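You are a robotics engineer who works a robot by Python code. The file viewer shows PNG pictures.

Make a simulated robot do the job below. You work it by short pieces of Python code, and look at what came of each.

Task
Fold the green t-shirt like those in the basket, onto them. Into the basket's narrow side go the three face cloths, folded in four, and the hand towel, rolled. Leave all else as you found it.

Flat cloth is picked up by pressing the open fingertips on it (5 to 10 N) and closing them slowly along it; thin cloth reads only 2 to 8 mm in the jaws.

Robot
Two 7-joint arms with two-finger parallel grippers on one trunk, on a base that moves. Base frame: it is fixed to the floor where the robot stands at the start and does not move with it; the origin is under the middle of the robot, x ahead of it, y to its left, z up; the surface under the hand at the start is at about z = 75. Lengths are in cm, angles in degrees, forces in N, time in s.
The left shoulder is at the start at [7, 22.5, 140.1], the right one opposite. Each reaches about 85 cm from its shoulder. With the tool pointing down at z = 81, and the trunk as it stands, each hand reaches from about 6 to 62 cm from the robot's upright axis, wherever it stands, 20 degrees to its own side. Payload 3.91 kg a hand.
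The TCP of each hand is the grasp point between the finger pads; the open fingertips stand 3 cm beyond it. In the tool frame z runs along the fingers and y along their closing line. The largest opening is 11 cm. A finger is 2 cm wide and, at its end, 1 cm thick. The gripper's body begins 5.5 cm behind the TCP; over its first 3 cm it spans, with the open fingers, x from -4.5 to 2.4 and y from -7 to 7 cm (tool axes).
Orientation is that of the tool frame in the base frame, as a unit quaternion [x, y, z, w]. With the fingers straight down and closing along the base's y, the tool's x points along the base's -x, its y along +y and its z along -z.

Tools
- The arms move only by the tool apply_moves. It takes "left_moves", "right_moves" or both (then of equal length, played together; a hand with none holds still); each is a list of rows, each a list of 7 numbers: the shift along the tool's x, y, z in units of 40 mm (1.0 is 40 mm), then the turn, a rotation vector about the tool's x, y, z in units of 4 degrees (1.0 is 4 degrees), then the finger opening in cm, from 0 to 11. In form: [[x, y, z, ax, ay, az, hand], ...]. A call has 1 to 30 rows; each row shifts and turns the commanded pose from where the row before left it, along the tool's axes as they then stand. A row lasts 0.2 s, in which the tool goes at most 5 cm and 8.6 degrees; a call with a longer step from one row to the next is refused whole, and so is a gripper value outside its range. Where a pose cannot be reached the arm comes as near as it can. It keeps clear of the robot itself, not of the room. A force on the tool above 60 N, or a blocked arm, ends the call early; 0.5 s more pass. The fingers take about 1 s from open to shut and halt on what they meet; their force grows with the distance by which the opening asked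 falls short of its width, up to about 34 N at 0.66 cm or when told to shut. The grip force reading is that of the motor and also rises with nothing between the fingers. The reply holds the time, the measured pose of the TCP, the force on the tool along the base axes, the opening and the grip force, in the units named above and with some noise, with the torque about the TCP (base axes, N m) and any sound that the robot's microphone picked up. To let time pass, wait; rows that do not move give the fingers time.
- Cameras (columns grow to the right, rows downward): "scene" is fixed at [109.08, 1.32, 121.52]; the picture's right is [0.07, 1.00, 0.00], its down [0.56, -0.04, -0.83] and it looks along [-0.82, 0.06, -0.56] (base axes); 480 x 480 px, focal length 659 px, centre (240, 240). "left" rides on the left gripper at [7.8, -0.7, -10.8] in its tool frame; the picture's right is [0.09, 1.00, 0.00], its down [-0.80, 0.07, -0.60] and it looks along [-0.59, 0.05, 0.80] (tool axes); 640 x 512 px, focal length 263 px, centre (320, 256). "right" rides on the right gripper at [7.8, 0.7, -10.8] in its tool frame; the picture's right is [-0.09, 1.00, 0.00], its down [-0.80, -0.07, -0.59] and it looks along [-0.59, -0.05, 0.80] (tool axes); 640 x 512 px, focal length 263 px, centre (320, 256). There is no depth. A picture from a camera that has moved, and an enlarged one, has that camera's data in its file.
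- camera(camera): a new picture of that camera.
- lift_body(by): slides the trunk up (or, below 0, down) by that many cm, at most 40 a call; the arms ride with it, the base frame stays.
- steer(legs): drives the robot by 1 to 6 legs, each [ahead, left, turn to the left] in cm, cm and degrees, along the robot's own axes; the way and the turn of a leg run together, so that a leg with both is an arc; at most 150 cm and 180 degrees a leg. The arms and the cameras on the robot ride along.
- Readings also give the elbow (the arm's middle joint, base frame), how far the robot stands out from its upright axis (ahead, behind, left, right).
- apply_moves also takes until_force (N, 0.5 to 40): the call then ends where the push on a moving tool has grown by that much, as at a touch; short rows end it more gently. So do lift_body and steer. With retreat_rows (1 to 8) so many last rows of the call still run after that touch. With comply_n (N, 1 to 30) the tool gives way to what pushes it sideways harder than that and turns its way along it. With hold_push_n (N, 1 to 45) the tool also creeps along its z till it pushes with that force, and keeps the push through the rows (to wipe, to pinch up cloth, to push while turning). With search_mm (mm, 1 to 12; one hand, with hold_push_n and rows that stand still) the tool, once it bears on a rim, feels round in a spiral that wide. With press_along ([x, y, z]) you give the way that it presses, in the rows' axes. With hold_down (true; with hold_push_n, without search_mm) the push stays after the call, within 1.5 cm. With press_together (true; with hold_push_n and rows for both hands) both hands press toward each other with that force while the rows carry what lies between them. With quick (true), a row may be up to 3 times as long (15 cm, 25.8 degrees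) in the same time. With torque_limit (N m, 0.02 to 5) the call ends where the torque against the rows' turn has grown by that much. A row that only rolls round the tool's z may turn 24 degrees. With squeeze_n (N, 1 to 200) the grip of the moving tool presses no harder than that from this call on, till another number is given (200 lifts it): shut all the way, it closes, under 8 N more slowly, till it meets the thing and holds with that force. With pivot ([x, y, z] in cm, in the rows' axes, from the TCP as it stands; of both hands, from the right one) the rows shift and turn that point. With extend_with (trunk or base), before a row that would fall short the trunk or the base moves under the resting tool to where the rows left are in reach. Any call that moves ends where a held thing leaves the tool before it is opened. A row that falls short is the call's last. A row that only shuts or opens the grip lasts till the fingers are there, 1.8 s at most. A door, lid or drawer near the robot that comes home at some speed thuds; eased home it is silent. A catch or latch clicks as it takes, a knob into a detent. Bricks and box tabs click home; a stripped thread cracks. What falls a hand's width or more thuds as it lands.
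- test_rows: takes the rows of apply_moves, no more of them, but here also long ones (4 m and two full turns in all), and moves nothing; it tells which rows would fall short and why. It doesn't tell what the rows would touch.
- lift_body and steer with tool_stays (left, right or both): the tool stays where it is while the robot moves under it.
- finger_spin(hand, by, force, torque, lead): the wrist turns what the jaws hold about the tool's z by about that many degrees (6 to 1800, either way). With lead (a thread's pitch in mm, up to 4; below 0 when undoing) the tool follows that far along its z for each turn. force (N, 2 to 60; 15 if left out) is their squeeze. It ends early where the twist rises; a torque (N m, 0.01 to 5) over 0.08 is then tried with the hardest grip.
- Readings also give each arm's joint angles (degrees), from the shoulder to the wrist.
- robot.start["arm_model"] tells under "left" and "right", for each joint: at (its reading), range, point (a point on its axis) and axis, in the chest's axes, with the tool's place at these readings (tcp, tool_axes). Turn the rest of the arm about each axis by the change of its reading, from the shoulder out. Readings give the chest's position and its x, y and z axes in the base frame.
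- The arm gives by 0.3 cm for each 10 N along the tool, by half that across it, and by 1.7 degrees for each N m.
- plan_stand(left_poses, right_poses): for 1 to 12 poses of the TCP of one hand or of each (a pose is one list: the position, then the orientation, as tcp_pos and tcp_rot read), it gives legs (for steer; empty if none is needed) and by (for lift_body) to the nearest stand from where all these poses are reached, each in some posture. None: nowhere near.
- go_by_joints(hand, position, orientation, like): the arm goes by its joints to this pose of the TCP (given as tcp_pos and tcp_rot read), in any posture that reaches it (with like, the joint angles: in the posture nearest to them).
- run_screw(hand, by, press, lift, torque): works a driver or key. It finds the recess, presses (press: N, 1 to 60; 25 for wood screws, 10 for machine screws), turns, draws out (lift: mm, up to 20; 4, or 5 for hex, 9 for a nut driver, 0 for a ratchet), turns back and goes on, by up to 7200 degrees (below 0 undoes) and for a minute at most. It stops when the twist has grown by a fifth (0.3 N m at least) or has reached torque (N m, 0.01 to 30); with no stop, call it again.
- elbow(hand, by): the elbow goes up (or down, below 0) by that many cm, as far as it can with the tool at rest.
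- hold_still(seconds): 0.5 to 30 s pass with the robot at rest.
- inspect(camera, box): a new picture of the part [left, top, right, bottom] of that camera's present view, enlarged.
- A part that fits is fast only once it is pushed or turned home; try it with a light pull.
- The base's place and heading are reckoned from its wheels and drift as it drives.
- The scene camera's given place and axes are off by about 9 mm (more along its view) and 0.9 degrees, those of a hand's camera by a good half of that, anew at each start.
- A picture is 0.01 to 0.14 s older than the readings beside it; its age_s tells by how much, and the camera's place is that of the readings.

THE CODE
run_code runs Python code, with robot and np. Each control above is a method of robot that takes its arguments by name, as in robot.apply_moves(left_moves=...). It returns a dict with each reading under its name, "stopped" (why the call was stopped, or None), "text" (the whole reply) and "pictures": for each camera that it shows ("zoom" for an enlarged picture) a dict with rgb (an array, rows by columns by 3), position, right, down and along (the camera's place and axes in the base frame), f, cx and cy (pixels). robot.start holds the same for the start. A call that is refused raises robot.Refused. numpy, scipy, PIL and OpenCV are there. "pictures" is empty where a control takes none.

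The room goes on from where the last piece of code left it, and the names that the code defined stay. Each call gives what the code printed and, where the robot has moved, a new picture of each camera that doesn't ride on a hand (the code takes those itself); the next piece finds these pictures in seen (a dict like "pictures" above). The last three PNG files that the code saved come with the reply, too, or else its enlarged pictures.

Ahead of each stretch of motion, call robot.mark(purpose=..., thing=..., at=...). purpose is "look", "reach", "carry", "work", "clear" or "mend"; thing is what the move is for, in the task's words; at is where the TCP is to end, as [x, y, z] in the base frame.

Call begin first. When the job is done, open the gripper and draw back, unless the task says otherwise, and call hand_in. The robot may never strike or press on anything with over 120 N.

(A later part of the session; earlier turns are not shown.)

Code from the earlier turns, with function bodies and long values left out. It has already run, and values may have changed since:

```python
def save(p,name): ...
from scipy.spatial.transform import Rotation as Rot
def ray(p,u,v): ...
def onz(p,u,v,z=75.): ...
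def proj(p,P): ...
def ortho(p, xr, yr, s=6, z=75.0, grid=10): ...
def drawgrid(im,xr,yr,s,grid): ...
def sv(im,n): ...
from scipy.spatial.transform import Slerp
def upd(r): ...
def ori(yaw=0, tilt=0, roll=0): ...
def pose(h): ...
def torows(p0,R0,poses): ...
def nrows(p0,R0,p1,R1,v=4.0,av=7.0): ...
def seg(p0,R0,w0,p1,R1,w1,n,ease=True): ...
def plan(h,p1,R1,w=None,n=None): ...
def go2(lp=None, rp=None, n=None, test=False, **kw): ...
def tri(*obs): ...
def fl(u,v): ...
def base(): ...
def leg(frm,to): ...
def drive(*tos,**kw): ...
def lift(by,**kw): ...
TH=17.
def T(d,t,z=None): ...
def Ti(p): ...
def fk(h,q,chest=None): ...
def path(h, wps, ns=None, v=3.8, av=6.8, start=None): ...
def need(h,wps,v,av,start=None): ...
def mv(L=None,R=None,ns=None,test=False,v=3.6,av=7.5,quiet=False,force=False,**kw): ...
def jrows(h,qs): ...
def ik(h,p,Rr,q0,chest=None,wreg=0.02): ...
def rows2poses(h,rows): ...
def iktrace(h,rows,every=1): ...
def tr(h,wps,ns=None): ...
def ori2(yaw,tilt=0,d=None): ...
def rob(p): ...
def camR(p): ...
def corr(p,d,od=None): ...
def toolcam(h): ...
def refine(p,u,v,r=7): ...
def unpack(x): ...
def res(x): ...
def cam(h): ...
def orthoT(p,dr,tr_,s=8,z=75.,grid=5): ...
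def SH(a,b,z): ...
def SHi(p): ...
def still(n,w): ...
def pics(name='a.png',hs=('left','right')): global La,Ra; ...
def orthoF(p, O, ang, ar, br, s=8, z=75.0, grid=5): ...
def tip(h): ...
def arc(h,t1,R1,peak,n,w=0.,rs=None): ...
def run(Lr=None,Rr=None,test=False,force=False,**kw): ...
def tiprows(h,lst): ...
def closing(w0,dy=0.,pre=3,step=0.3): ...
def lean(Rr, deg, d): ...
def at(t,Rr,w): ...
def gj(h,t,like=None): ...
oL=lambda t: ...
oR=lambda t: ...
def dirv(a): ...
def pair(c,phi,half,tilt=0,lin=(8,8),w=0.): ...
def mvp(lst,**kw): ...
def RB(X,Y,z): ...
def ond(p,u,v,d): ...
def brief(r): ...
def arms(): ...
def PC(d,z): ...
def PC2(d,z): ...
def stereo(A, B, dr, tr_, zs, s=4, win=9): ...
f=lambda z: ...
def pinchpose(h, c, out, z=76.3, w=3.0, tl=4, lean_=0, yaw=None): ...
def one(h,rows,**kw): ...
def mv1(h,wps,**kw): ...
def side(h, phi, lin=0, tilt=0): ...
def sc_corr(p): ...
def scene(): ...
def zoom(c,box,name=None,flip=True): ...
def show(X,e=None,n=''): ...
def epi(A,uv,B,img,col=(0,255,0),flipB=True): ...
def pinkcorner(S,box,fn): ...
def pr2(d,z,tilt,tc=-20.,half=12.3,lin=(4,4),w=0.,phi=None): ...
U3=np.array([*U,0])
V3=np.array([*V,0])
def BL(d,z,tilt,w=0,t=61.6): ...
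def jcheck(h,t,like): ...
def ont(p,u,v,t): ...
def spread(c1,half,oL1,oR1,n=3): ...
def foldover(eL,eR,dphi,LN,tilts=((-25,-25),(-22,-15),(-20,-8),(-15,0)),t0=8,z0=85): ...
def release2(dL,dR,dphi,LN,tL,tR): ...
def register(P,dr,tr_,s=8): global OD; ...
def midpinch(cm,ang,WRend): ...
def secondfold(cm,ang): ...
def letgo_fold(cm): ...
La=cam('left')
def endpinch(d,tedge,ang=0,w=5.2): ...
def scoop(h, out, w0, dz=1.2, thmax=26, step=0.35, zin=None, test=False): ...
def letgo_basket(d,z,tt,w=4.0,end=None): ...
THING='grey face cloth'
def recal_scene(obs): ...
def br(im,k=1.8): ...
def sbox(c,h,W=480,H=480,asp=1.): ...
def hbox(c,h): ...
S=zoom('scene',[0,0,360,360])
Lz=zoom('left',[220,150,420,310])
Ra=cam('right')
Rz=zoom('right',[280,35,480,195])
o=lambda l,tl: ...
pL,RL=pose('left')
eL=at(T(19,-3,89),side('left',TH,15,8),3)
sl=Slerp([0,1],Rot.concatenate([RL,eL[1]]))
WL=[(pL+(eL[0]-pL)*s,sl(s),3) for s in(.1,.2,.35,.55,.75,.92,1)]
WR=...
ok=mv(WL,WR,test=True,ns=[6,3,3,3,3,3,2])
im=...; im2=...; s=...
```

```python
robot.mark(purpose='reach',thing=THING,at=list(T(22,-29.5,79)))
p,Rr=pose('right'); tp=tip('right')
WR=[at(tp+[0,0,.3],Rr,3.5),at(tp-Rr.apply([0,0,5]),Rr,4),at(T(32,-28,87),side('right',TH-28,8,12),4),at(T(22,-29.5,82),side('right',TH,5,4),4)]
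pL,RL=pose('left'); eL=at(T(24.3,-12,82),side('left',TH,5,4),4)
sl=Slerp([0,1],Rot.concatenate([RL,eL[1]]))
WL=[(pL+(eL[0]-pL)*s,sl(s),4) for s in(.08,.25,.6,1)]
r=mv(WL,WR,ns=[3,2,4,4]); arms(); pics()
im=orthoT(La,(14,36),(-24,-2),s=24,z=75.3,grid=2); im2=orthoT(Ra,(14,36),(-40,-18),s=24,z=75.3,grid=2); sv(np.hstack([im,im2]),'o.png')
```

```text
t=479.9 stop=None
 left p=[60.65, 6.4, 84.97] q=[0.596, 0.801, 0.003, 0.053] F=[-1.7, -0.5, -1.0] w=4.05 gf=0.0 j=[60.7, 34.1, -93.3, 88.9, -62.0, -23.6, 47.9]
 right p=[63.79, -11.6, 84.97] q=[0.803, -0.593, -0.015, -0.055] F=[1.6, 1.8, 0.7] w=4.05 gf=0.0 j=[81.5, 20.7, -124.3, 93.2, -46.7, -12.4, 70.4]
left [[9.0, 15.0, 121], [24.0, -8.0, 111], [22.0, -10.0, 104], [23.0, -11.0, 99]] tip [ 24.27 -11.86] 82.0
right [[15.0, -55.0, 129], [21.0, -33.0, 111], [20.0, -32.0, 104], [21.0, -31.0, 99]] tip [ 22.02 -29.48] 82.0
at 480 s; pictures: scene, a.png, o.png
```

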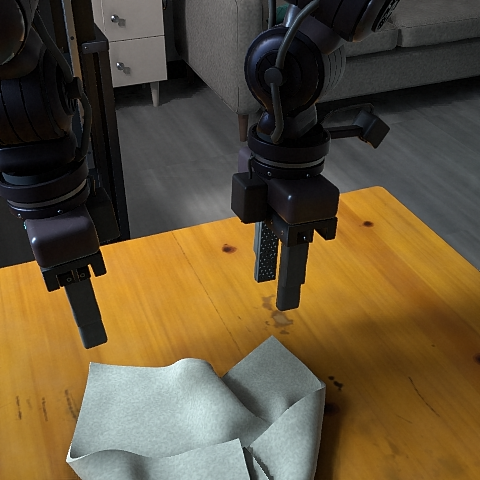

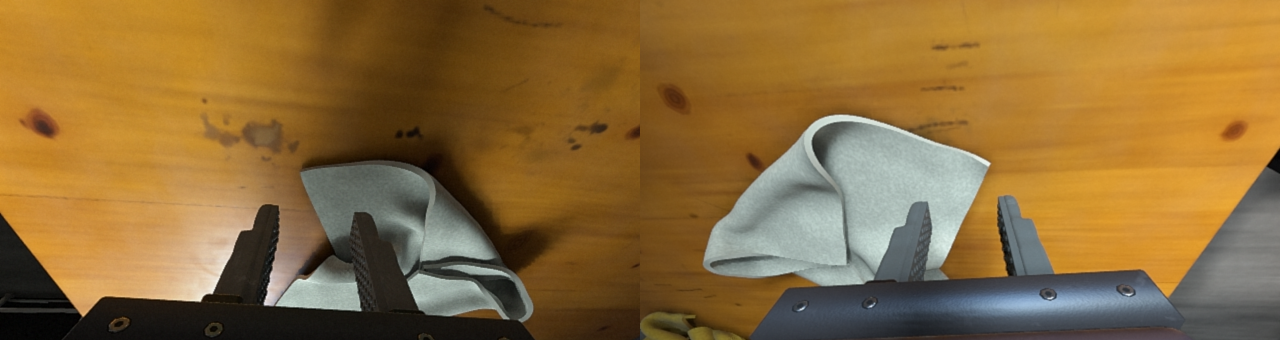

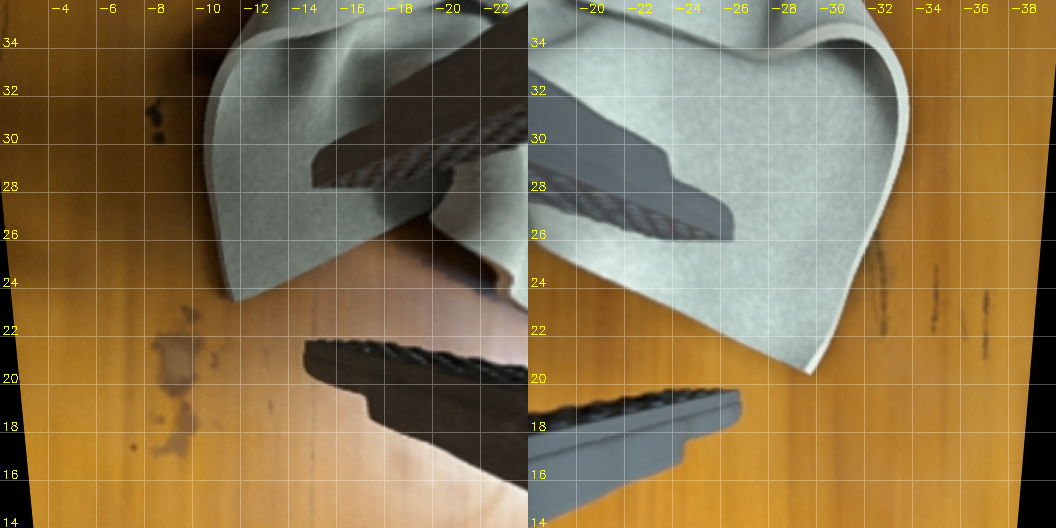

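```python
def pinch2(cL,cR,yL=0,yR=0,w=4.,dy=1.4):
    mv([at(T(*cL,76.3),side('left',TH+yL,3,4),w)],[at(T(*cR,76.3),side('right',TH+yR,3,4),w)],ns=[3])
    run(still(7,w),still(7,w),hold_push_n=7); print(tip('left')[2],tip('right')[2])
    r=run(closing(w,dy,pre=1),closing(w,-dy,pre=1),hold_push_n=8,squeeze_n=30)
    z1=zoom('left',[220,110,420,270]); z2=zoom('right',[220,110,420,270]); sv(np.hstack([z1['rgb'],z2['rgb']]),'a.png'); arms()
robot.mark(purpose='reach',thing=THING,at=list(T(21.8,-29.2,78)))
pinch2((24.8,-12.7),(21.8,-29.2),3,0)
```

```text
t=481.1 stop=None
 left p=[61.4, 5.6, 79.3] q=[0.571, 0.819, 0.014, 0.043] F=[-1.4, 0.0, -0.2] w=4.05 gf=0.1 j=[56.0, 27.4, -95.2, 77.3, -55.9, -25.3, 45.7]
 right p=[63.42, -11.29, 79.18] q=[0.805, -0.592, 0.001, -0.044] F=[1.2, -0.8, 2.4] w=4.05 gf=0.0 j=[73.8, 14.9, -126.0, 82.4, -44.0, -13.5, 67.5]
t=483.0 stop=None
 left p=[61.54, 5.58, 78.24] q=[0.572, 0.819, 0.013, 0.042] F=[-2.8, -0.4, 8.9] w=4.05 gf=0.2 j=[55.2, 26.2, -95.6, 74.6, -54.6, -24.8, 44.3]
 right p=[63.45, -11.2, 78.47] q=[0.805, -0.592, 0.002, -0.043] F=[1.0, -1.9, 2.1] w=4.05 gf=0.1 j=[72.8, 14.2, -126.2, 80.6, -43.4, -13.3, 66.8]
75.25159941512864 75.48111419894396
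t=486.3 stop=None
 left p=[62.91, 6.08, 78.36] q=[0.574, 0.818, 0.016, 0.043] F=[-3.0, 0.8, 6.4] w=0.43 gf=33.7 j=[55.9, 24.9, -95.2, 71.5, -54.6, -23.6, 42.6]
 right p=[64.72, -10.78, 78.29] q=[0.805, -0.591, 0.002, -0.046] F=[1.0, -2.4, 8.5] w=0.29 gf=30.3 j=[72.5, 13.4, -125.8, 77.5, -43.3, -11.8, 65.2]
left [[10.0, 10.0, 118], [26.0, -9.0, 104], [24.0, -12.0, 97], [25.0, -12.0, 92]] tip [ 26.37 -12.72] 75.4
right [[14.0, -51.0, 124], [22.0, -31.0, 105], [21.0, -30.0, 97], [22.0, -30.0, 92]] tip [ 23.17 -29.08] 75.3
at 486 s; pictures: scene, a.png
```

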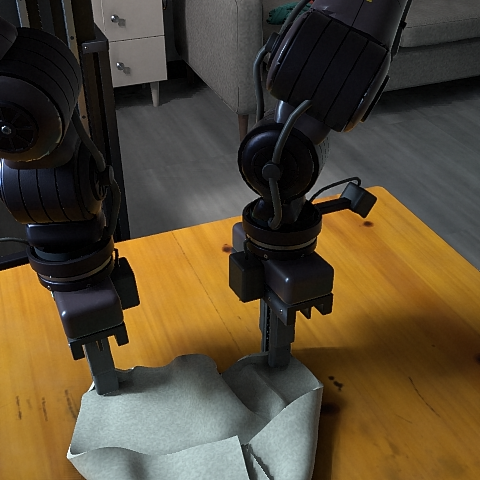

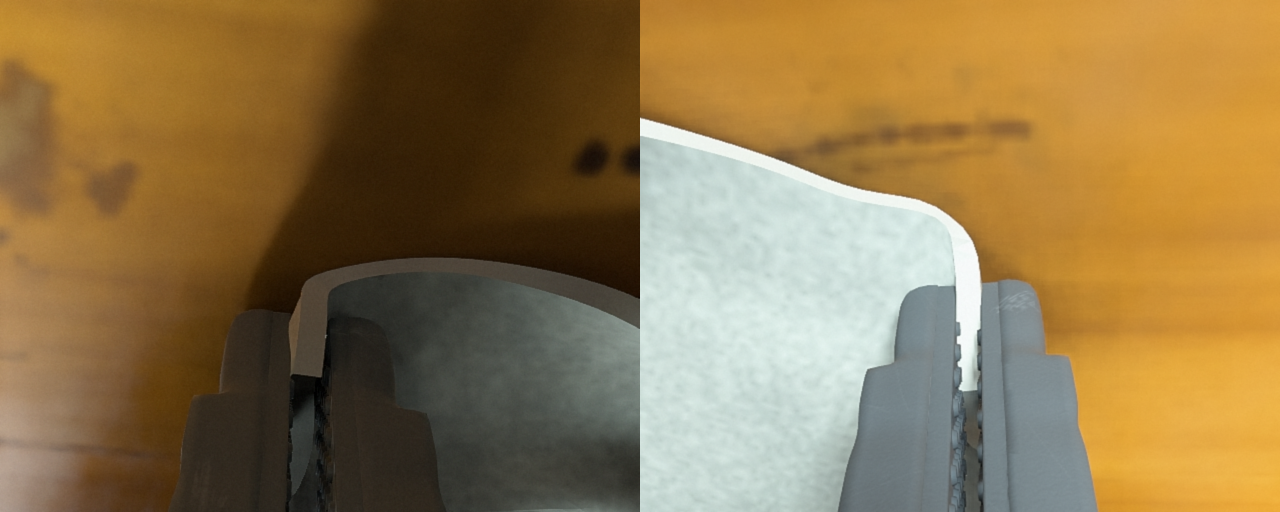

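```python
robot.mark(purpose='work',thing=THING,at=list(T(27,-33,107)))
W=[pr2(26,83,5,-21,9.8,(4,4),phi=TH-8),pr2(28,94,10,-21,11.8,(6,6),phi=TH-3),pr2(27,104,15,-21,12.0,(8,8))]
r=mvp(W,ns=[3,4,4]); arms()
s=scene(); pics(); sv(br(s['rgb'],1.4),'z.png')
```

```text
t=489.3 stop=None
 left p=[61.95, 10.03, 106.5] q=[0.594, 0.791, 0.059, 0.132] F=[0.9, 0.2, 0.1] w=0.36 gf=34.5 j=[88.8, 50.1, -92.0, 116.4, -74.0, -11.9, 63.7]
 right p=[69.27, -13.74, 106.62] q=[0.799, -0.584, 0.02, -0.143] F=[1.7, 0.7, 0.5] w=0.28 gf=29.8 j=[105.8, 39.1, -111.8, 115.9, -62.8, -6.4, 74.6]
left [[7.0, 21.0, 133], [21.0, -4.0, 132], [21.0, -6.0, 125], [23.0, -7.0, 120]] tip [27.12 -8.95] 103.6
right [[11.0, -63.0, 140], [20.0, -37.0, 132], [21.0, -36.0, 125], [23.0, -35.0, 120]] tip [ 27.18 -32.98] 103.7
at 490 s; pictures: scene, a.png, z.png
```

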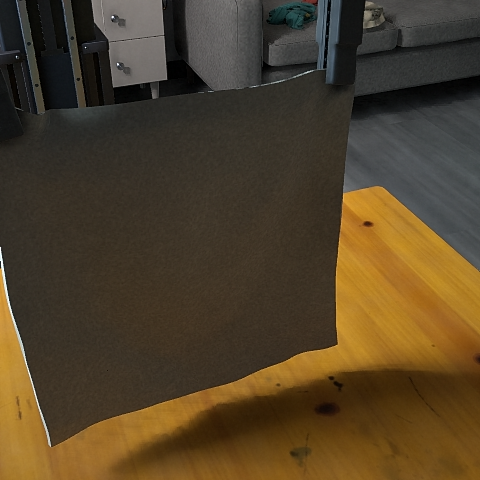

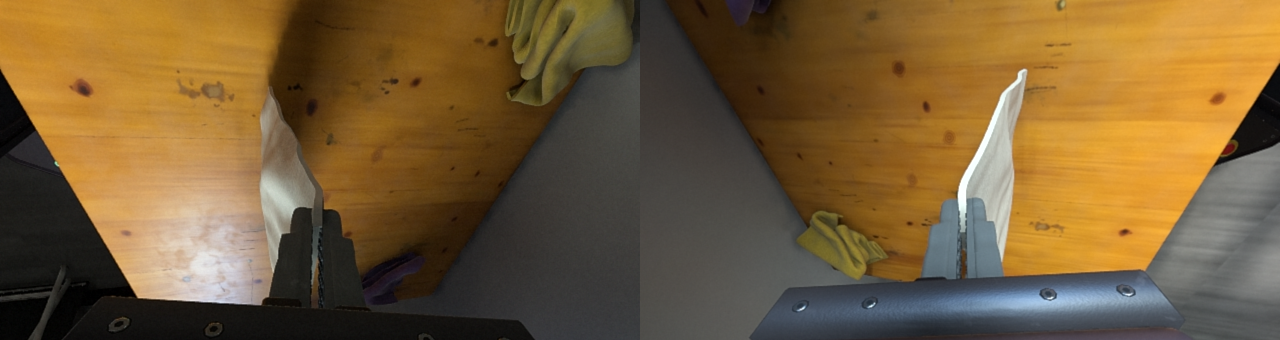

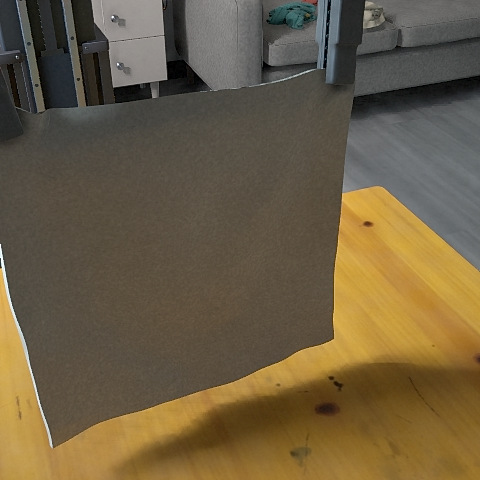

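```python
s=scene(); pics(); 
show(*tri((s,334,340),(La,271,86)),n='BL'); show(*tri((s,53,447),(Ra,385,70)),n='BR')
print(ond(s,334,340,26.5),ond(s,53,447,26.5),ond(s,356,55,26.8),ond(s,170,97,26.5))
sv(br(s['rgb'],1.4),'z.png')
```

```text
BL d,t,z= [27.9 -7.6 77.8] [4.5, 3.8]
BR d,t,z= [ 26.3 -34.4  72.1] [1.8, 1.3]
[26.5  -6.24 75.93] [ 26.5 -34.5  72.2] [ 26.8   -7.35 105.27] [ 26.5  -21.61 103.94]
at 493 s; pictures: a.png, z.png
```

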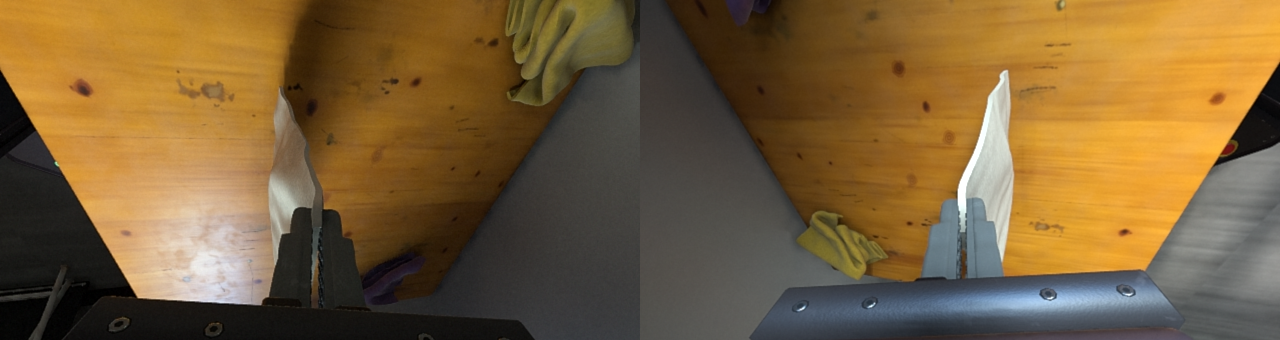

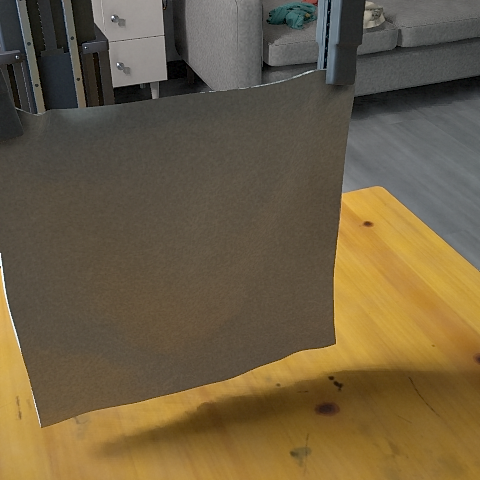

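```python
robot.mark(purpose='work',thing=THING,at=list(T(18,-33,88)))
hf=12.15
W=[pr2(31,103.8,18,-21,hf,(8,8)),pr2(34.5,101.7,20,-21,hf,(8,8)),pr2(32,99.3,18,-21,hf,(8,8)),pr2(25.5,96,14,-21,hf,(7,7)),pr2(20,91,10,-21,hf,(6,6)),pr2(17.5,85,8,-21,hf,(6,6))]
ok=mvp(W,test=True,ns=[3,3,2,3,3,3])
if ok:
    r=mvp(W,ns=[3,3,2,3,3,3]); arms(); s=scene(); pics()
    im=orthoT(La,(12,40),(-22,0),s=20,z=75.3,grid=2); im2=orthoT(Ra,(12,40),(-42,-20),s=20,z=75.3,grid=2); sv(np.hstack([im,im2]),'o.png')
```

```text
[3, 3, 2, 3, 3, 3] every row is in reach
t=497.4 stop=None
 left p=[53.15, 7.25, 87.94] q=[0.597, 0.797, 0.027, 0.084] F=[-0.8, -0.5, 0.7] w=0.35 gf=33.3 j=[66.9, 47.7, -104.8, 111.6, -54.1, -29.8, 54.4]
 right p=[60.42, -16.59, 87.88] q=[0.805, -0.587, 0.003, -0.088] F=[0.5, 2.4, 1.8] w=0.28 gf=29.9 j=[82.7, 33.2, -124.1, 110.5, -46.8, -24.8, 69.6]
left [[6.0, 20.0, 125], [16.0, -4.0, 113], [14.0, -7.0, 107], [15.0, -7.0, 101]] tip [17.57 -8.92] 85.0
right [[12.0, -61.0, 130], [16.0, -37.0, 114], [14.0, -35.0, 107], [15.0, -35.0, 101]] tip [ 17.56 -33.23] 84.9
at 498 s; pictures: scene, a.png, o.png
```

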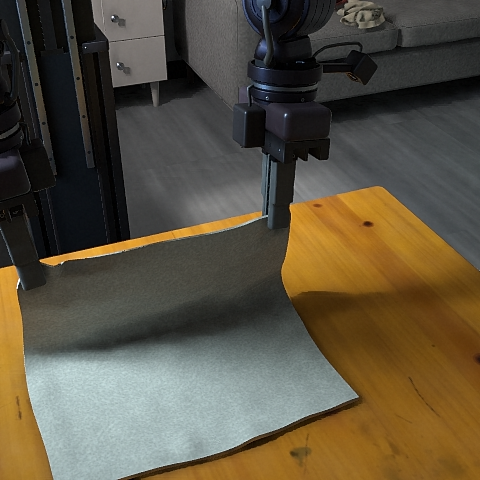

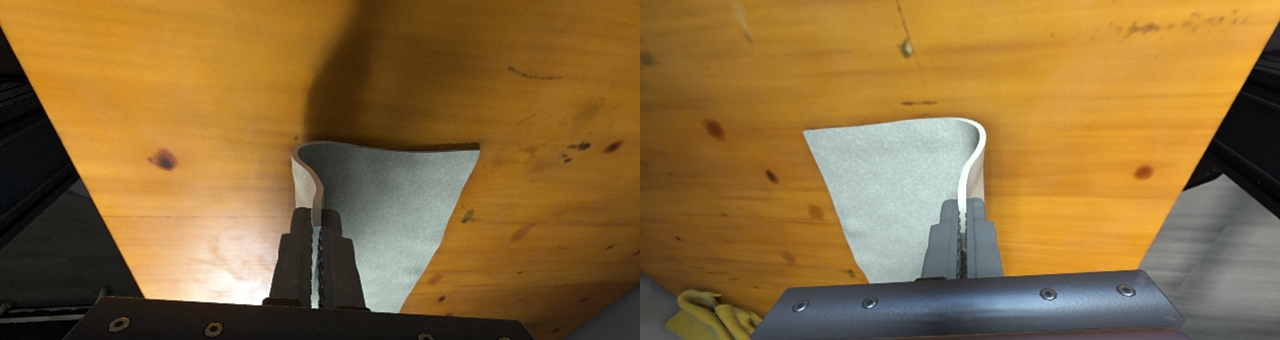

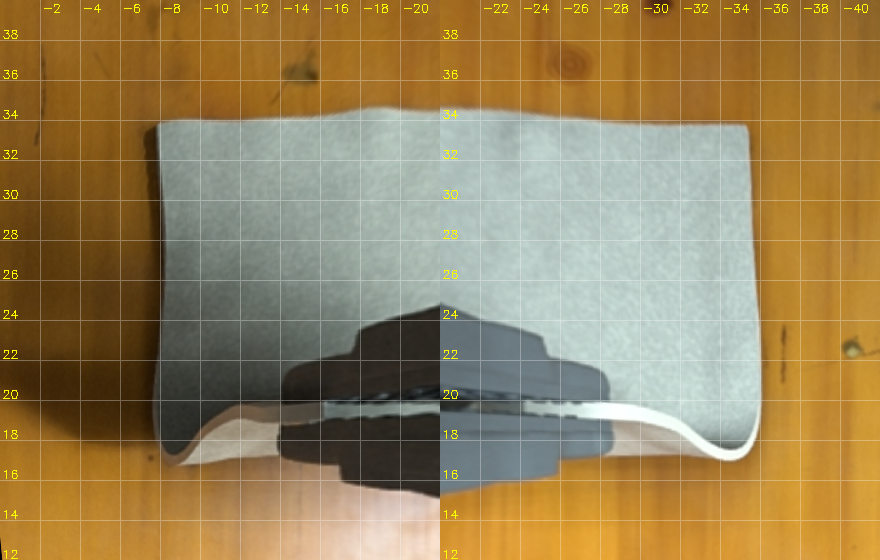

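```python
robot.mark(purpose='work',thing=THING,at=list(T(32,-34,79)))
LN=(13,17)
tl=foldover(np.array([32.0,-9.3]),np.array([31.2,-33.8]),0,LN); print(tl); arms()
s=scene(); pics()
z1=zoom('left',[200,90,440,282]); z2=zoom('right',[200,90,440,282]); sv(np.hstack([z1['rgb'],z2['rgb']]),'a.png')
im=orthoT(La,(14,40),(-22,0),s=20,z=75.5,grid=2); im2=orthoT(Ra,(14,40),(-42,-20),s=20,z=75.5,grid=2); sv(np.hstack([im,im2]),'o.png')
```

```text
[2, 2, 2, 2, 2] left hand would fall short: row 9, 10 (row 9: joint 3 at its end (1 is at the shoulder); short by 1.0 cm and 2.0 degrees; the last pose is in reach with the trunk moved by -10.0 cm; with extend_with the robot looks for a place from which the rows are in reach)
right hand would fall short: row 9, 10 (row 9: joint 3 at its end (1 is at the shoulder); short by 0.3 cm and 0.0 degrees; another posture of the arm reaches the last pose; with extend_with the robot looks for a place from which the rows are in reach)
[2, 2, 2, 2, 2] left hand would fall short: row 10 (row 10: joint 3 at its end (1 is at the shoulder); short by 0.8 cm and 2.0 degrees; another posture of the arm reaches the last pose; with extend_with the robot looks for a place from which the rows are in reach)
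[2, 2, 2, 2, 2] left hand would fall short: row 10 (row 10: joint 3 at its end (1 is at the shoulder); short by 0.3 cm and 1.0 degrees; another posture of the arm reaches the last pose; with extend_with the robot looks for a place from which the rows are in reach)
[2, 2, 2, 2, 2] every row is in reach
t=499.9 stop=None
 left p=[68.35, 11.8, 79.23] q=[0.574, 0.801, -0.168, 0.013] F=[-2.4, -1.7, -0.5] w=0.34 gf=33.6 j=[63.7, -0.2, -124.0, 15.4, -60.0, 39.7, 29.1]
 right p=[74.29, -13.63, 79.35] q=[0.795, -0.588, -0.121, -0.089] F=[1.8, -1.0, 1.1] w=0.28 gf=29.3 j=[72.1, 21.9, -122.4, 63.3, -35.0, 12.5, 48.3]
(-15, 0)
left [[13.0, -3.0, 120], [37.0, -7.0, 104], [37.0, -4.0, 97], [36.0, -6.0, 92]] tip [32.27 -9.36] 76.4
right [[14.0, -55.0, 124], [30.0, -42.0, 105], [31.0, -40.0, 98], [31.0, -39.0, 92]] tip [ 31.26 -33.86] 76.5
at 500 s; pictures: scene, a.png, o.png
```

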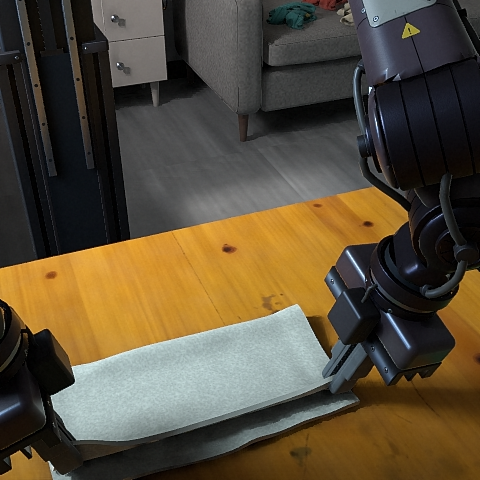

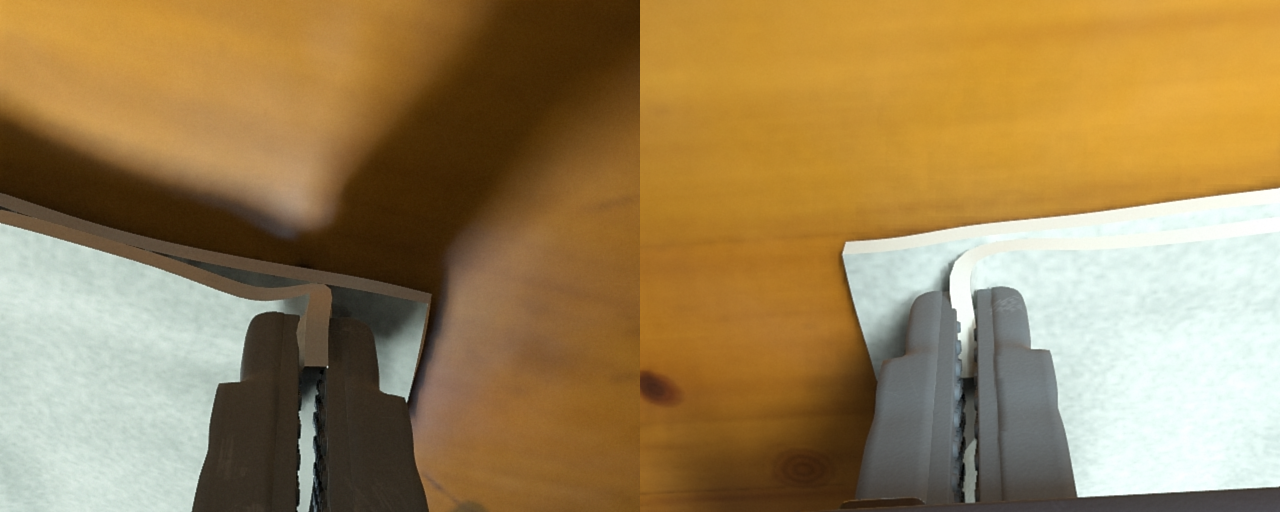

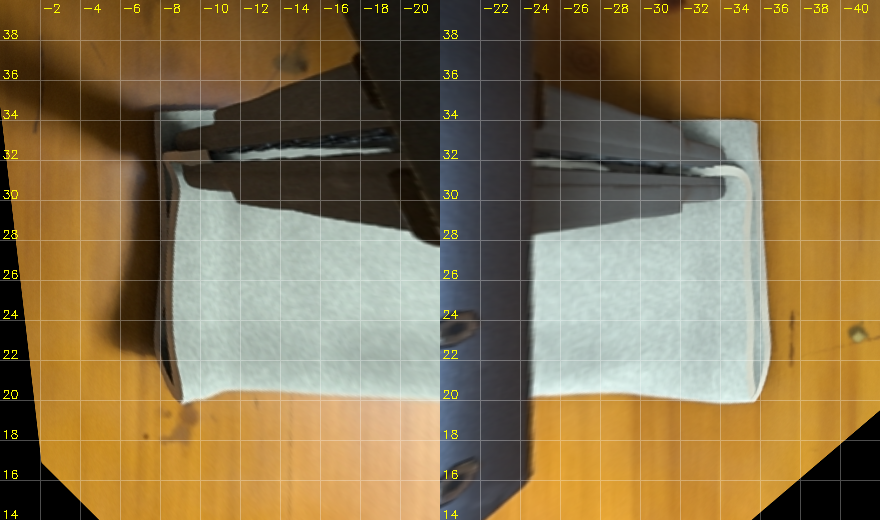

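```python
robot.mark(purpose='clear',thing=THING,at=list(T(32,-37,88)))
r=release2(U3*.3+V3*.2,-V3*.3,0,LN,-15,0); arms()
s=scene(); pics()
im=orthoT(La,(14,40),(-22,0),s=20,z=75.6,grid=2); im2=orthoT(Ra,(14,40),(-42,-20),s=20,z=75.6,grid=2); sv(np.hstack([im,im2]),'o.png')
sv(orthoT(s,(14,40),(-42,0),s=20,z=75.6,grid=2),'z.png')
```

```text
t=502.5 stop=None
 left p=[67.92, 14.04, 87.92] q=[0.589, 0.8, -0.07, 0.092] F=[-0.8, 0.7, -1.8] w=3.04 gf=0.0 j=[71.2, 33.8, -98.2, 70.1, -59.3, 2.4, 35.5]
 right p=[75.95, -15.98, 88.07] q=[0.801, -0.596, -0.047, -0.034] F=[1.5, 0.1, 2.0] w=2.98 gf=0.0 j=[86.6, 24.5, -124.9, 76.2, -48.4, 8.8, 55.3]
left [[11.0, 14.0, 125], [33.0, -1.0, 114], [33.0, -2.0, 107], [33.0, -3.0, 101]] tip [33.25 -7.12] 85.0
right [[15.0, -57.0, 131], [31.0, -40.0, 115], [32.0, -40.0, 107], [32.0, -39.0, 102]] tip [ 32.16 -37.14] 85.1
at 502 s; pictures: scene, a.png, o.png, z.png
```

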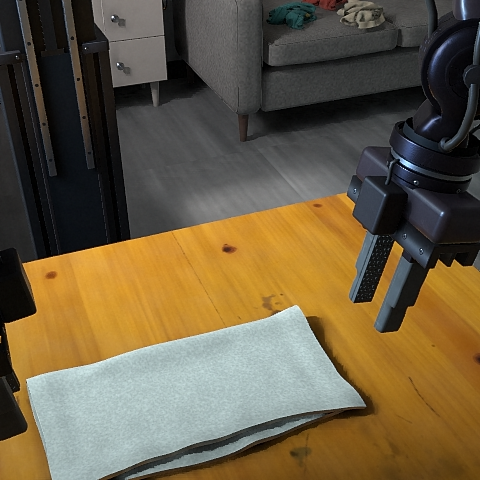

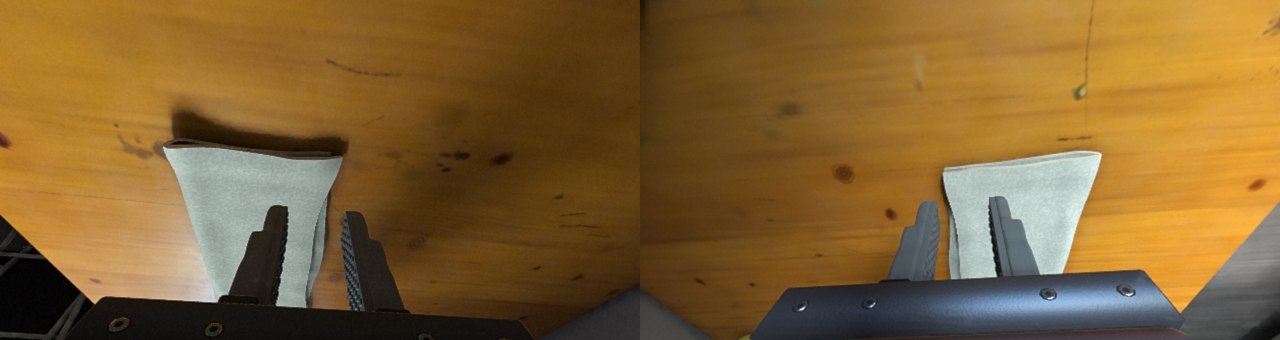

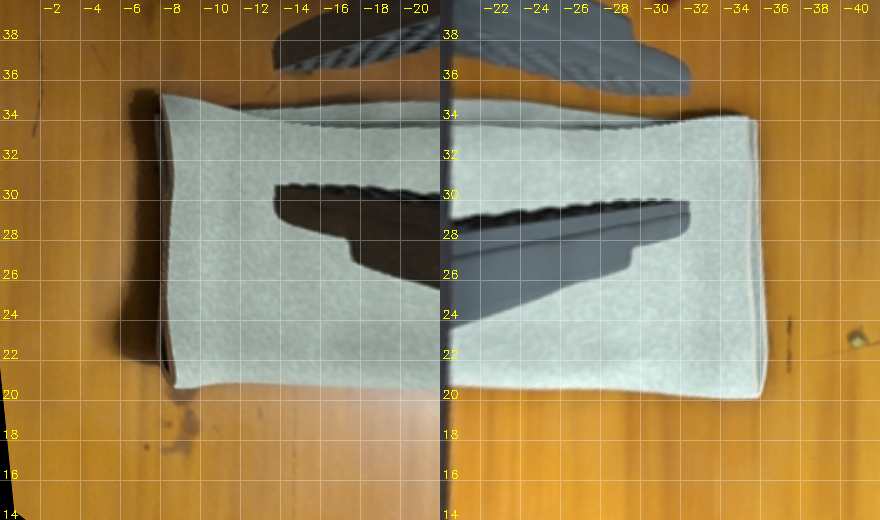

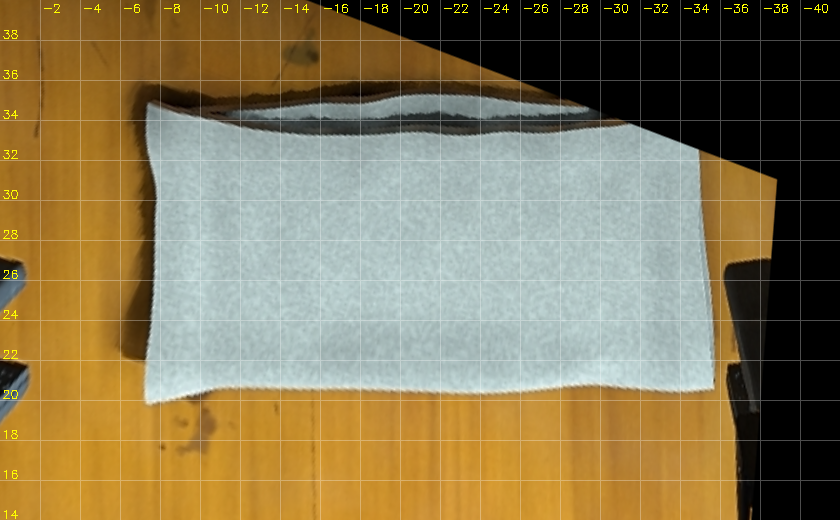

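```python
cm=(27.5,-22.4)
WRend=[at(T(33,-42,88),ori2(TH+60,10,TH),4),at(T(35,-47,91),ori2(TH+25,22,TH),5),at(T(36,-48,92),ori(TH,32),6)]
WL=[at(T(cm[0]+2,cm[1]+7,85),ori(-30,5),6),at(T(*cm,81.5),ori(TH,0),7),at(T(*cm,76.6),ori(TH,0),7)]
if mv(WL,WRend,test=True): midpinch(cm,0,WRend); arms()
```

```text
[6, 7, 4] every row is in reach
t=507.5 stop=None
 left p=[67.14, -2.87, 79.55] q=[-0.146, 0.989, 0.0, 0.001] F=[-1.6, 0.2, -0.1] w=6.85 gf=0.1 j=[55.3, 4.0, -87.7, 50.3, -65.6, -25.8, 129.6]
 right p=[81.24, -25.43, 94.49] q=[-0.142, 0.951, 0.039, 0.273] F=[1.5, 1.1, -0.5] w=6.08 gf=0.0 j=[81.9, 55.6, -111.9, 102.3, -36.8, -31.8, 125.5]
t=509.1 stop=None
 left p=[67.15, -2.86, 78.71] q=[-0.146, 0.989, 0.0, 0.002] F=[-0.5, -0.2, 5.4] w=6.85 gf=0.0 j=[54.7, 3.1, -88.2, 48.2, -64.1, -25.4, 128.2]
 right p=[81.22, -25.43, 94.49] q=[-0.142, 0.951, 0.039, 0.273] F=[1.5, 1.1, -0.5] w=6.08 gf=0.1 j=[81.9, 55.5, -111.9, 102.3, -36.8, -31.8, 125.5]
left [[11.0, -1.0, 117], [29.0, -20.0, 105], [27.0, -22.0, 98], [27.0, -22.0, 92]] tip [ 27.59 -22.37] 75.7
right [[5.0, -70.0, 131], [23.0, -51.0, 117], [24.0, -48.0, 111], [27.0, -48.0, 106]] tip [ 36.03 -48.08] 91.9
at 509 s; pictures: scene, a.png
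```

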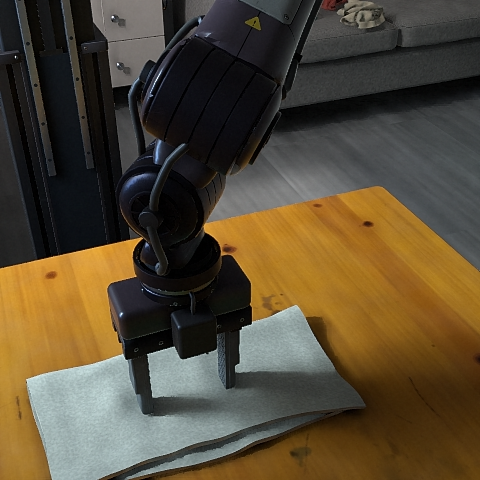

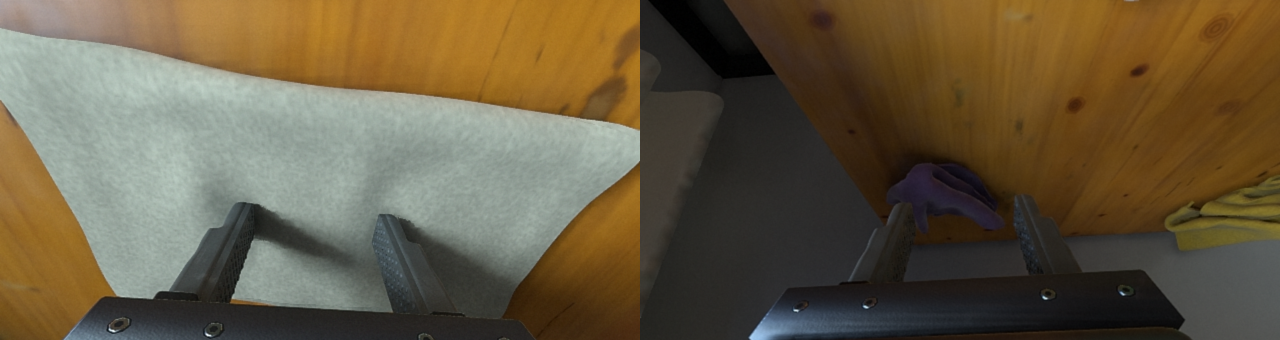

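```python
Rpur0=cam('right')
secondfold(cm,0); arms(); s=scene(); pics()
c=proj(s,T(27.5,-15,76))[0]; z=zoom('scene',sbox(c,110),'z.png')
```

```text
t=513.8 stop=None
 left p=[67.21, -2.95, 78.65] q=[-0.145, 0.989, -0.001, 0.003] F=[-1.0, 0.8, 7.7] w=1.04 gf=26.7 j=[54.5, 3.0, -88.0, 47.9, -63.8, -25.6, 127.8]
 right p=[81.22, -25.44, 94.51] q=[-0.142, 0.951, 0.039, 0.273] F=[1.7, 1.3, -0.6] w=6.08 gf=0.1 j=[81.9, 55.5, -111.9, 102.2, -36.8, -31.7, 125.5]
t=516.2 stop=None
 left p=[67.94, -5.66, 91.0] q=[-0.146, 0.971, -0.187, 0.026] F=[-1.1, 0.5, -0.3] w=0.99 gf=25.4 j=[56.7, 20.6, -75.8, 78.1, -66.5, -15.8, 135.0]
 right p=[81.26, -25.48, 94.48] q=[-0.143, 0.951, 0.04, 0.273] F=[0.2, 1.9, 1.8] w=6.08 gf=0.1 j=[82.0, 55.7, -111.9, 102.4, -36.9, -31.7, 125.5]
t=519.6 stop=None
 left p=[62.27, 12.41, 79.29] q=[-0.142, 0.929, -0.337, 0.051] F=[-0.1, -0.6, 0.5] w=0.99 gf=25.1 j=[42.9, 38.5, -74.6, 59.9, -49.9, 17.9, 99.8]
 right p=[81.21, -25.35, 94.51] q=[-0.142, 0.951, 0.039, 0.273] F=[0.9, 2.7, 1.6] w=6.08 gf=0.1 j=[81.9, 55.6, -112.0, 102.2, -36.7, -31.7, 125.4]
left [[4.0, 16.0, 116], [27.0, 9.0, 101], [27.0, 6.0, 94], [27.0, 2.0, 90]] tip [27.39 -8.26] 77.0
right [[5.0, -69.0, 131], [23.0, -51.0, 117], [24.0, -48.0, 111], [27.0, -48.0, 106]] tip [ 36.04 -48.  ] 92.0
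at 520 s; pictures: scene, a.png, z.png
```

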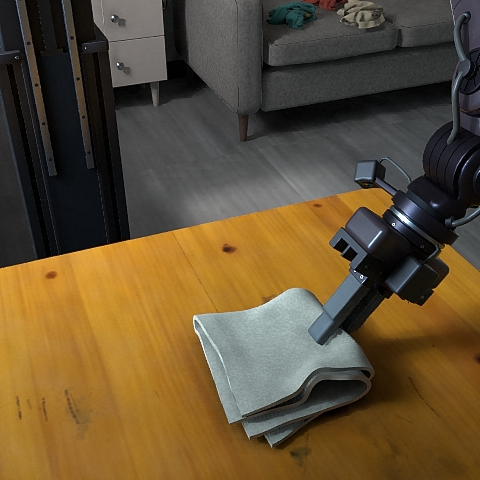

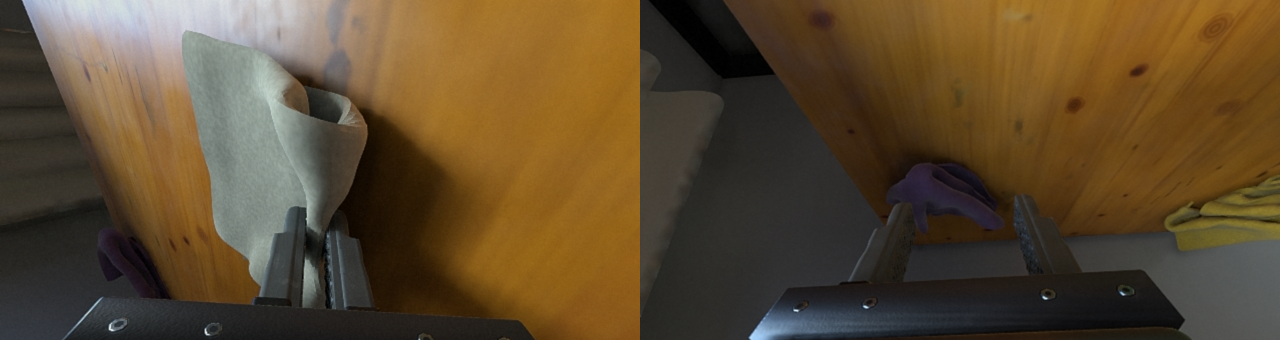

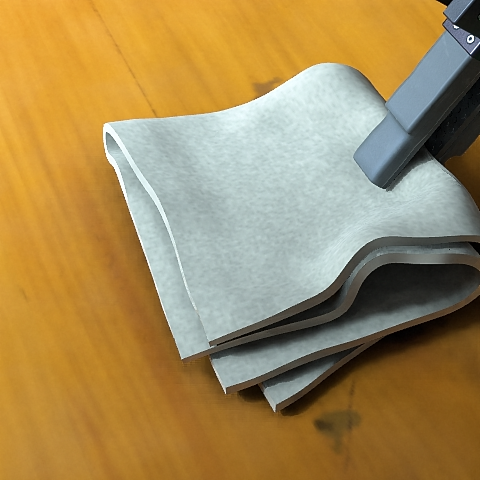

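```python
for n,(u,v,zz) in dict(A2=(211,343,76.5),B2=(180,359,76.1),B1=(224,389,75.7),A1=(274,409,75.35),nearTop=(104,126,76.6),nearB=(106,160,75.7)).items(): show(onz(z,u,v,zz),n=n)
zl=zoom('left',[160,10,400,202]); sv(br(zl['rgb'][::-1,::-1],1.3),'a.png')
```

```text
A2 d,t,z= [ 32.7 -18.5  76.5] None
B2 d,t,z= [ 32.7 -19.8  76.1] None
B1 d,t,z= [ 34.4 -18.6  75.7] None
A1 d,t,z= [ 35.7 -17.   75.4] None
nearTop d,t,z= [ 18.9 -18.5  76.6] None
nearB d,t,z= [ 20.2 -18.9  75.7] None
at 520 s; pictures: a.png
```

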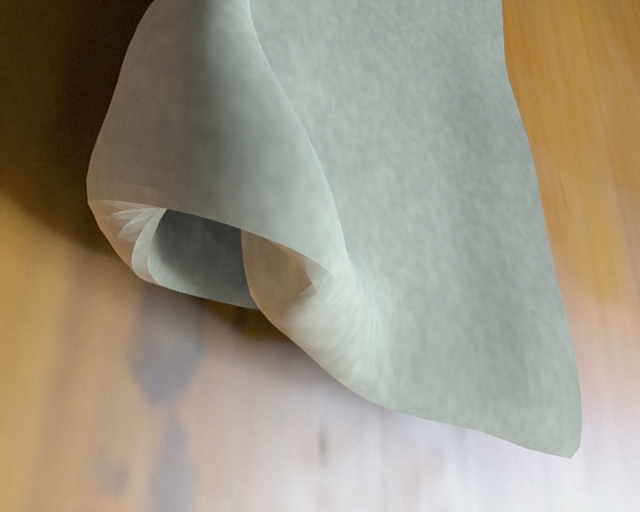

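```python
letgo_fold(cm); arms(); s=scene(); pics(hs=('left',))
c=proj(s,T(27.5,-12,76))[0]; z=zoom('scene',sbox(c,110),'z.png')
im=orthoT(La,(14,40),(-26,0),s=20,z=76.2,grid=2); im2=orthoT(s,(14,40),(-26,0),s=20,z=76.0,grid=2); sv(np.hstack([im,im2]),'o.png')
```

```text
t=523.2 stop=None
 left p=[65.71, 1.61, 87.06] q=[-0.144, 0.989, 0.027, -0.004] F=[-0.3, -0.4, -0.6] w=5.6 gf=0.0 j=[63.3, 14.6, -88.5, 69.3, -77.5, -24.1, 142.0]
 right p=[81.24, -25.45, 94.48] q=[-0.142, 0.951, 0.039, 0.273] F=[0.6, 2.2, 1.6] w=6.08 gf=0.1 j=[81.9, 55.6, -111.9, 102.3, -36.8, -31.8, 125.5]
left [[13.0, 5.0, 121], [30.0, -17.0, 113], [27.0, -19.0, 106], [27.0, -18.0, 101]] tip [ 27.51 -17.51] 84.1
right [[5.0, -70.0, 131], [23.0, -51.0, 117], [24.0, -48.0, 111], [27.0, -48.0, 106]] tip [ 36.04 -48.1 ] 91.9
at 523 s; pictures: scene, a.png, z.png, o.png
```

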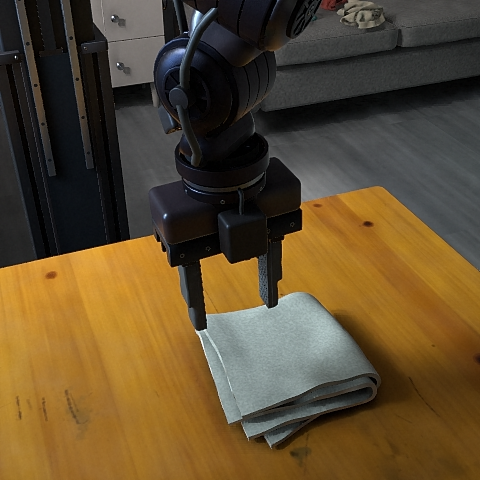

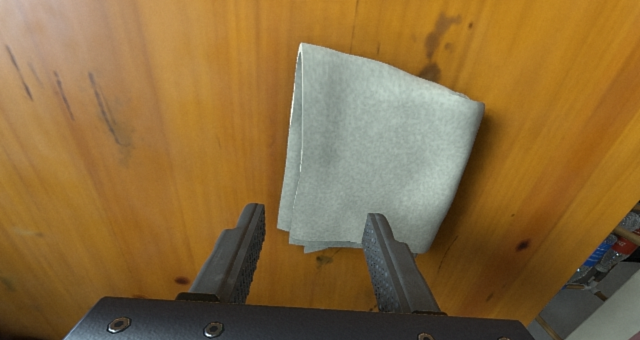

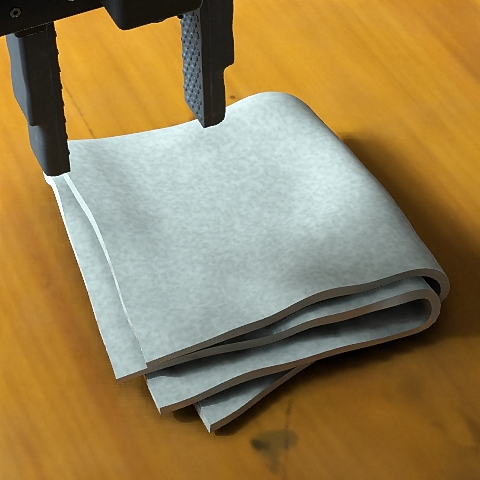

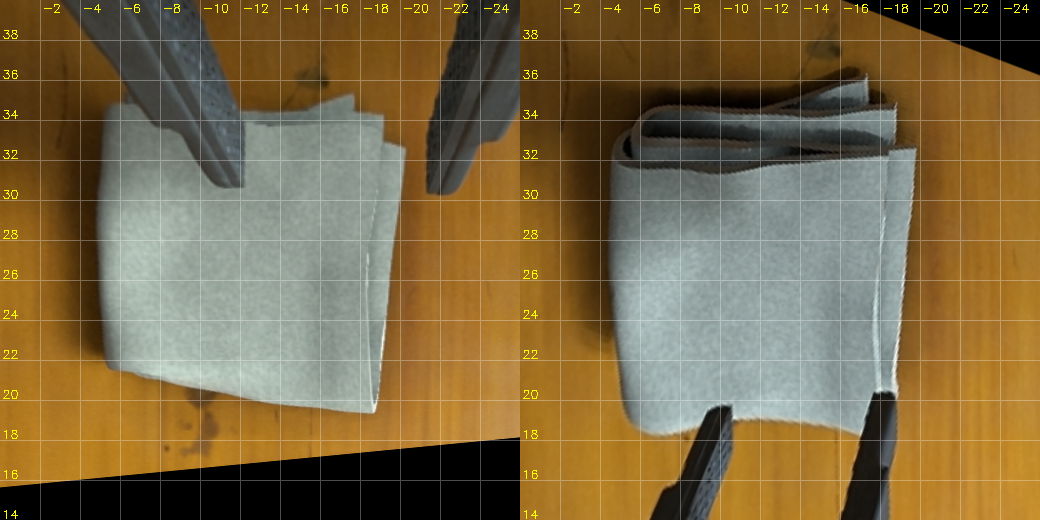

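```python
def endpinch2(d,tedge,ang=0,w=6.2,tl=10):
    P,sg=pinchpose('left',T(d,tedge-0.6+w/2),TH+ang-90,z=76.7,w=w,tl=tl)
    robot.mark(purpose='reach',thing=THING,at=[float(x) for x in P[0]])
    mv1('left',[P],ns=[4]); r=one('left',still(7,w),hold_push_n=7); print(tip('left')[2])
    z1=zoom('left',[220,110,420,270])
    r=scoop('left',TH+ang-90,w); print(Ti(tip('left')),tip('left')[2])
    z2=zoom('left',[220,110,420,270]); sv(np.hstack([z1['rgb'],z2['rgb']]),'a.png')
    s=scene(); c=proj(s,tip('left'))[0]; zoom('scene',sbox(c,70),'z.png')
endpinch2(26.9,-19.6)
```

```text
t=524.6 stop=None
 left p=[65.06, 1.45, 79.65] q=[-0.148, 0.985, 0.086, -0.013] F=[-1.4, 0.3, 0.5] w=6.3 gf=0.1 j=[58.1, 4.6, -94.4, 51.6, -71.5, -27.5, 136.6]
 right p=[81.23, -25.41, 94.49] q=[-0.142, 0.951, 0.039, 0.273] F=[0.4, 2.5, 1.9] w=6.08 gf=0.1 j=[81.9, 55.6, -111.9, 102.3, -36.8, -31.8, 125.5]
t=526.2 stop=None
 left p=[65.08, 1.62, 78.68] q=[-0.148, 0.985, 0.086, -0.012] F=[-2.3, -1.7, 5.4] w=6.29 gf=0.0 j=[57.3, 3.9, -94.8, 49.3, -69.8, -27.2, 134.9]
 right p=[81.22, -25.45, 94.49] q=[-0.142, 0.951, 0.039, 0.273] F=[0.4, 2.5, 1.9] w=6.08 gf=0.1 j=[81.9, 55.5, -111.9, 102.3, -36.8, -31.8, 125.5]
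75.72525497939819
t=530.6 stop=None
 left p=[64.75, 3.09, 78.5] q=[-0.146, 0.964, 0.221, -0.033] F=[-0.9, -2.3, 6.8] w=1.32 gf=27.3 j=[56.1, -11.9, -99.4, 25.2, -76.5, -32.3, 133.4]
 right p=[81.22, -25.47, 94.5] q=[-0.142, 0.951, 0.039, 0.273] F=[0.7, 2.9, 2.7] w=6.08 gf=0.0 j=[81.9, 55.4, -111.9, 102.2, -36.9, -31.8, 125.6]
[ 27.02 -14.67] 75.79941771559814
at 531 s; pictures: scene, a.png, z.png
```

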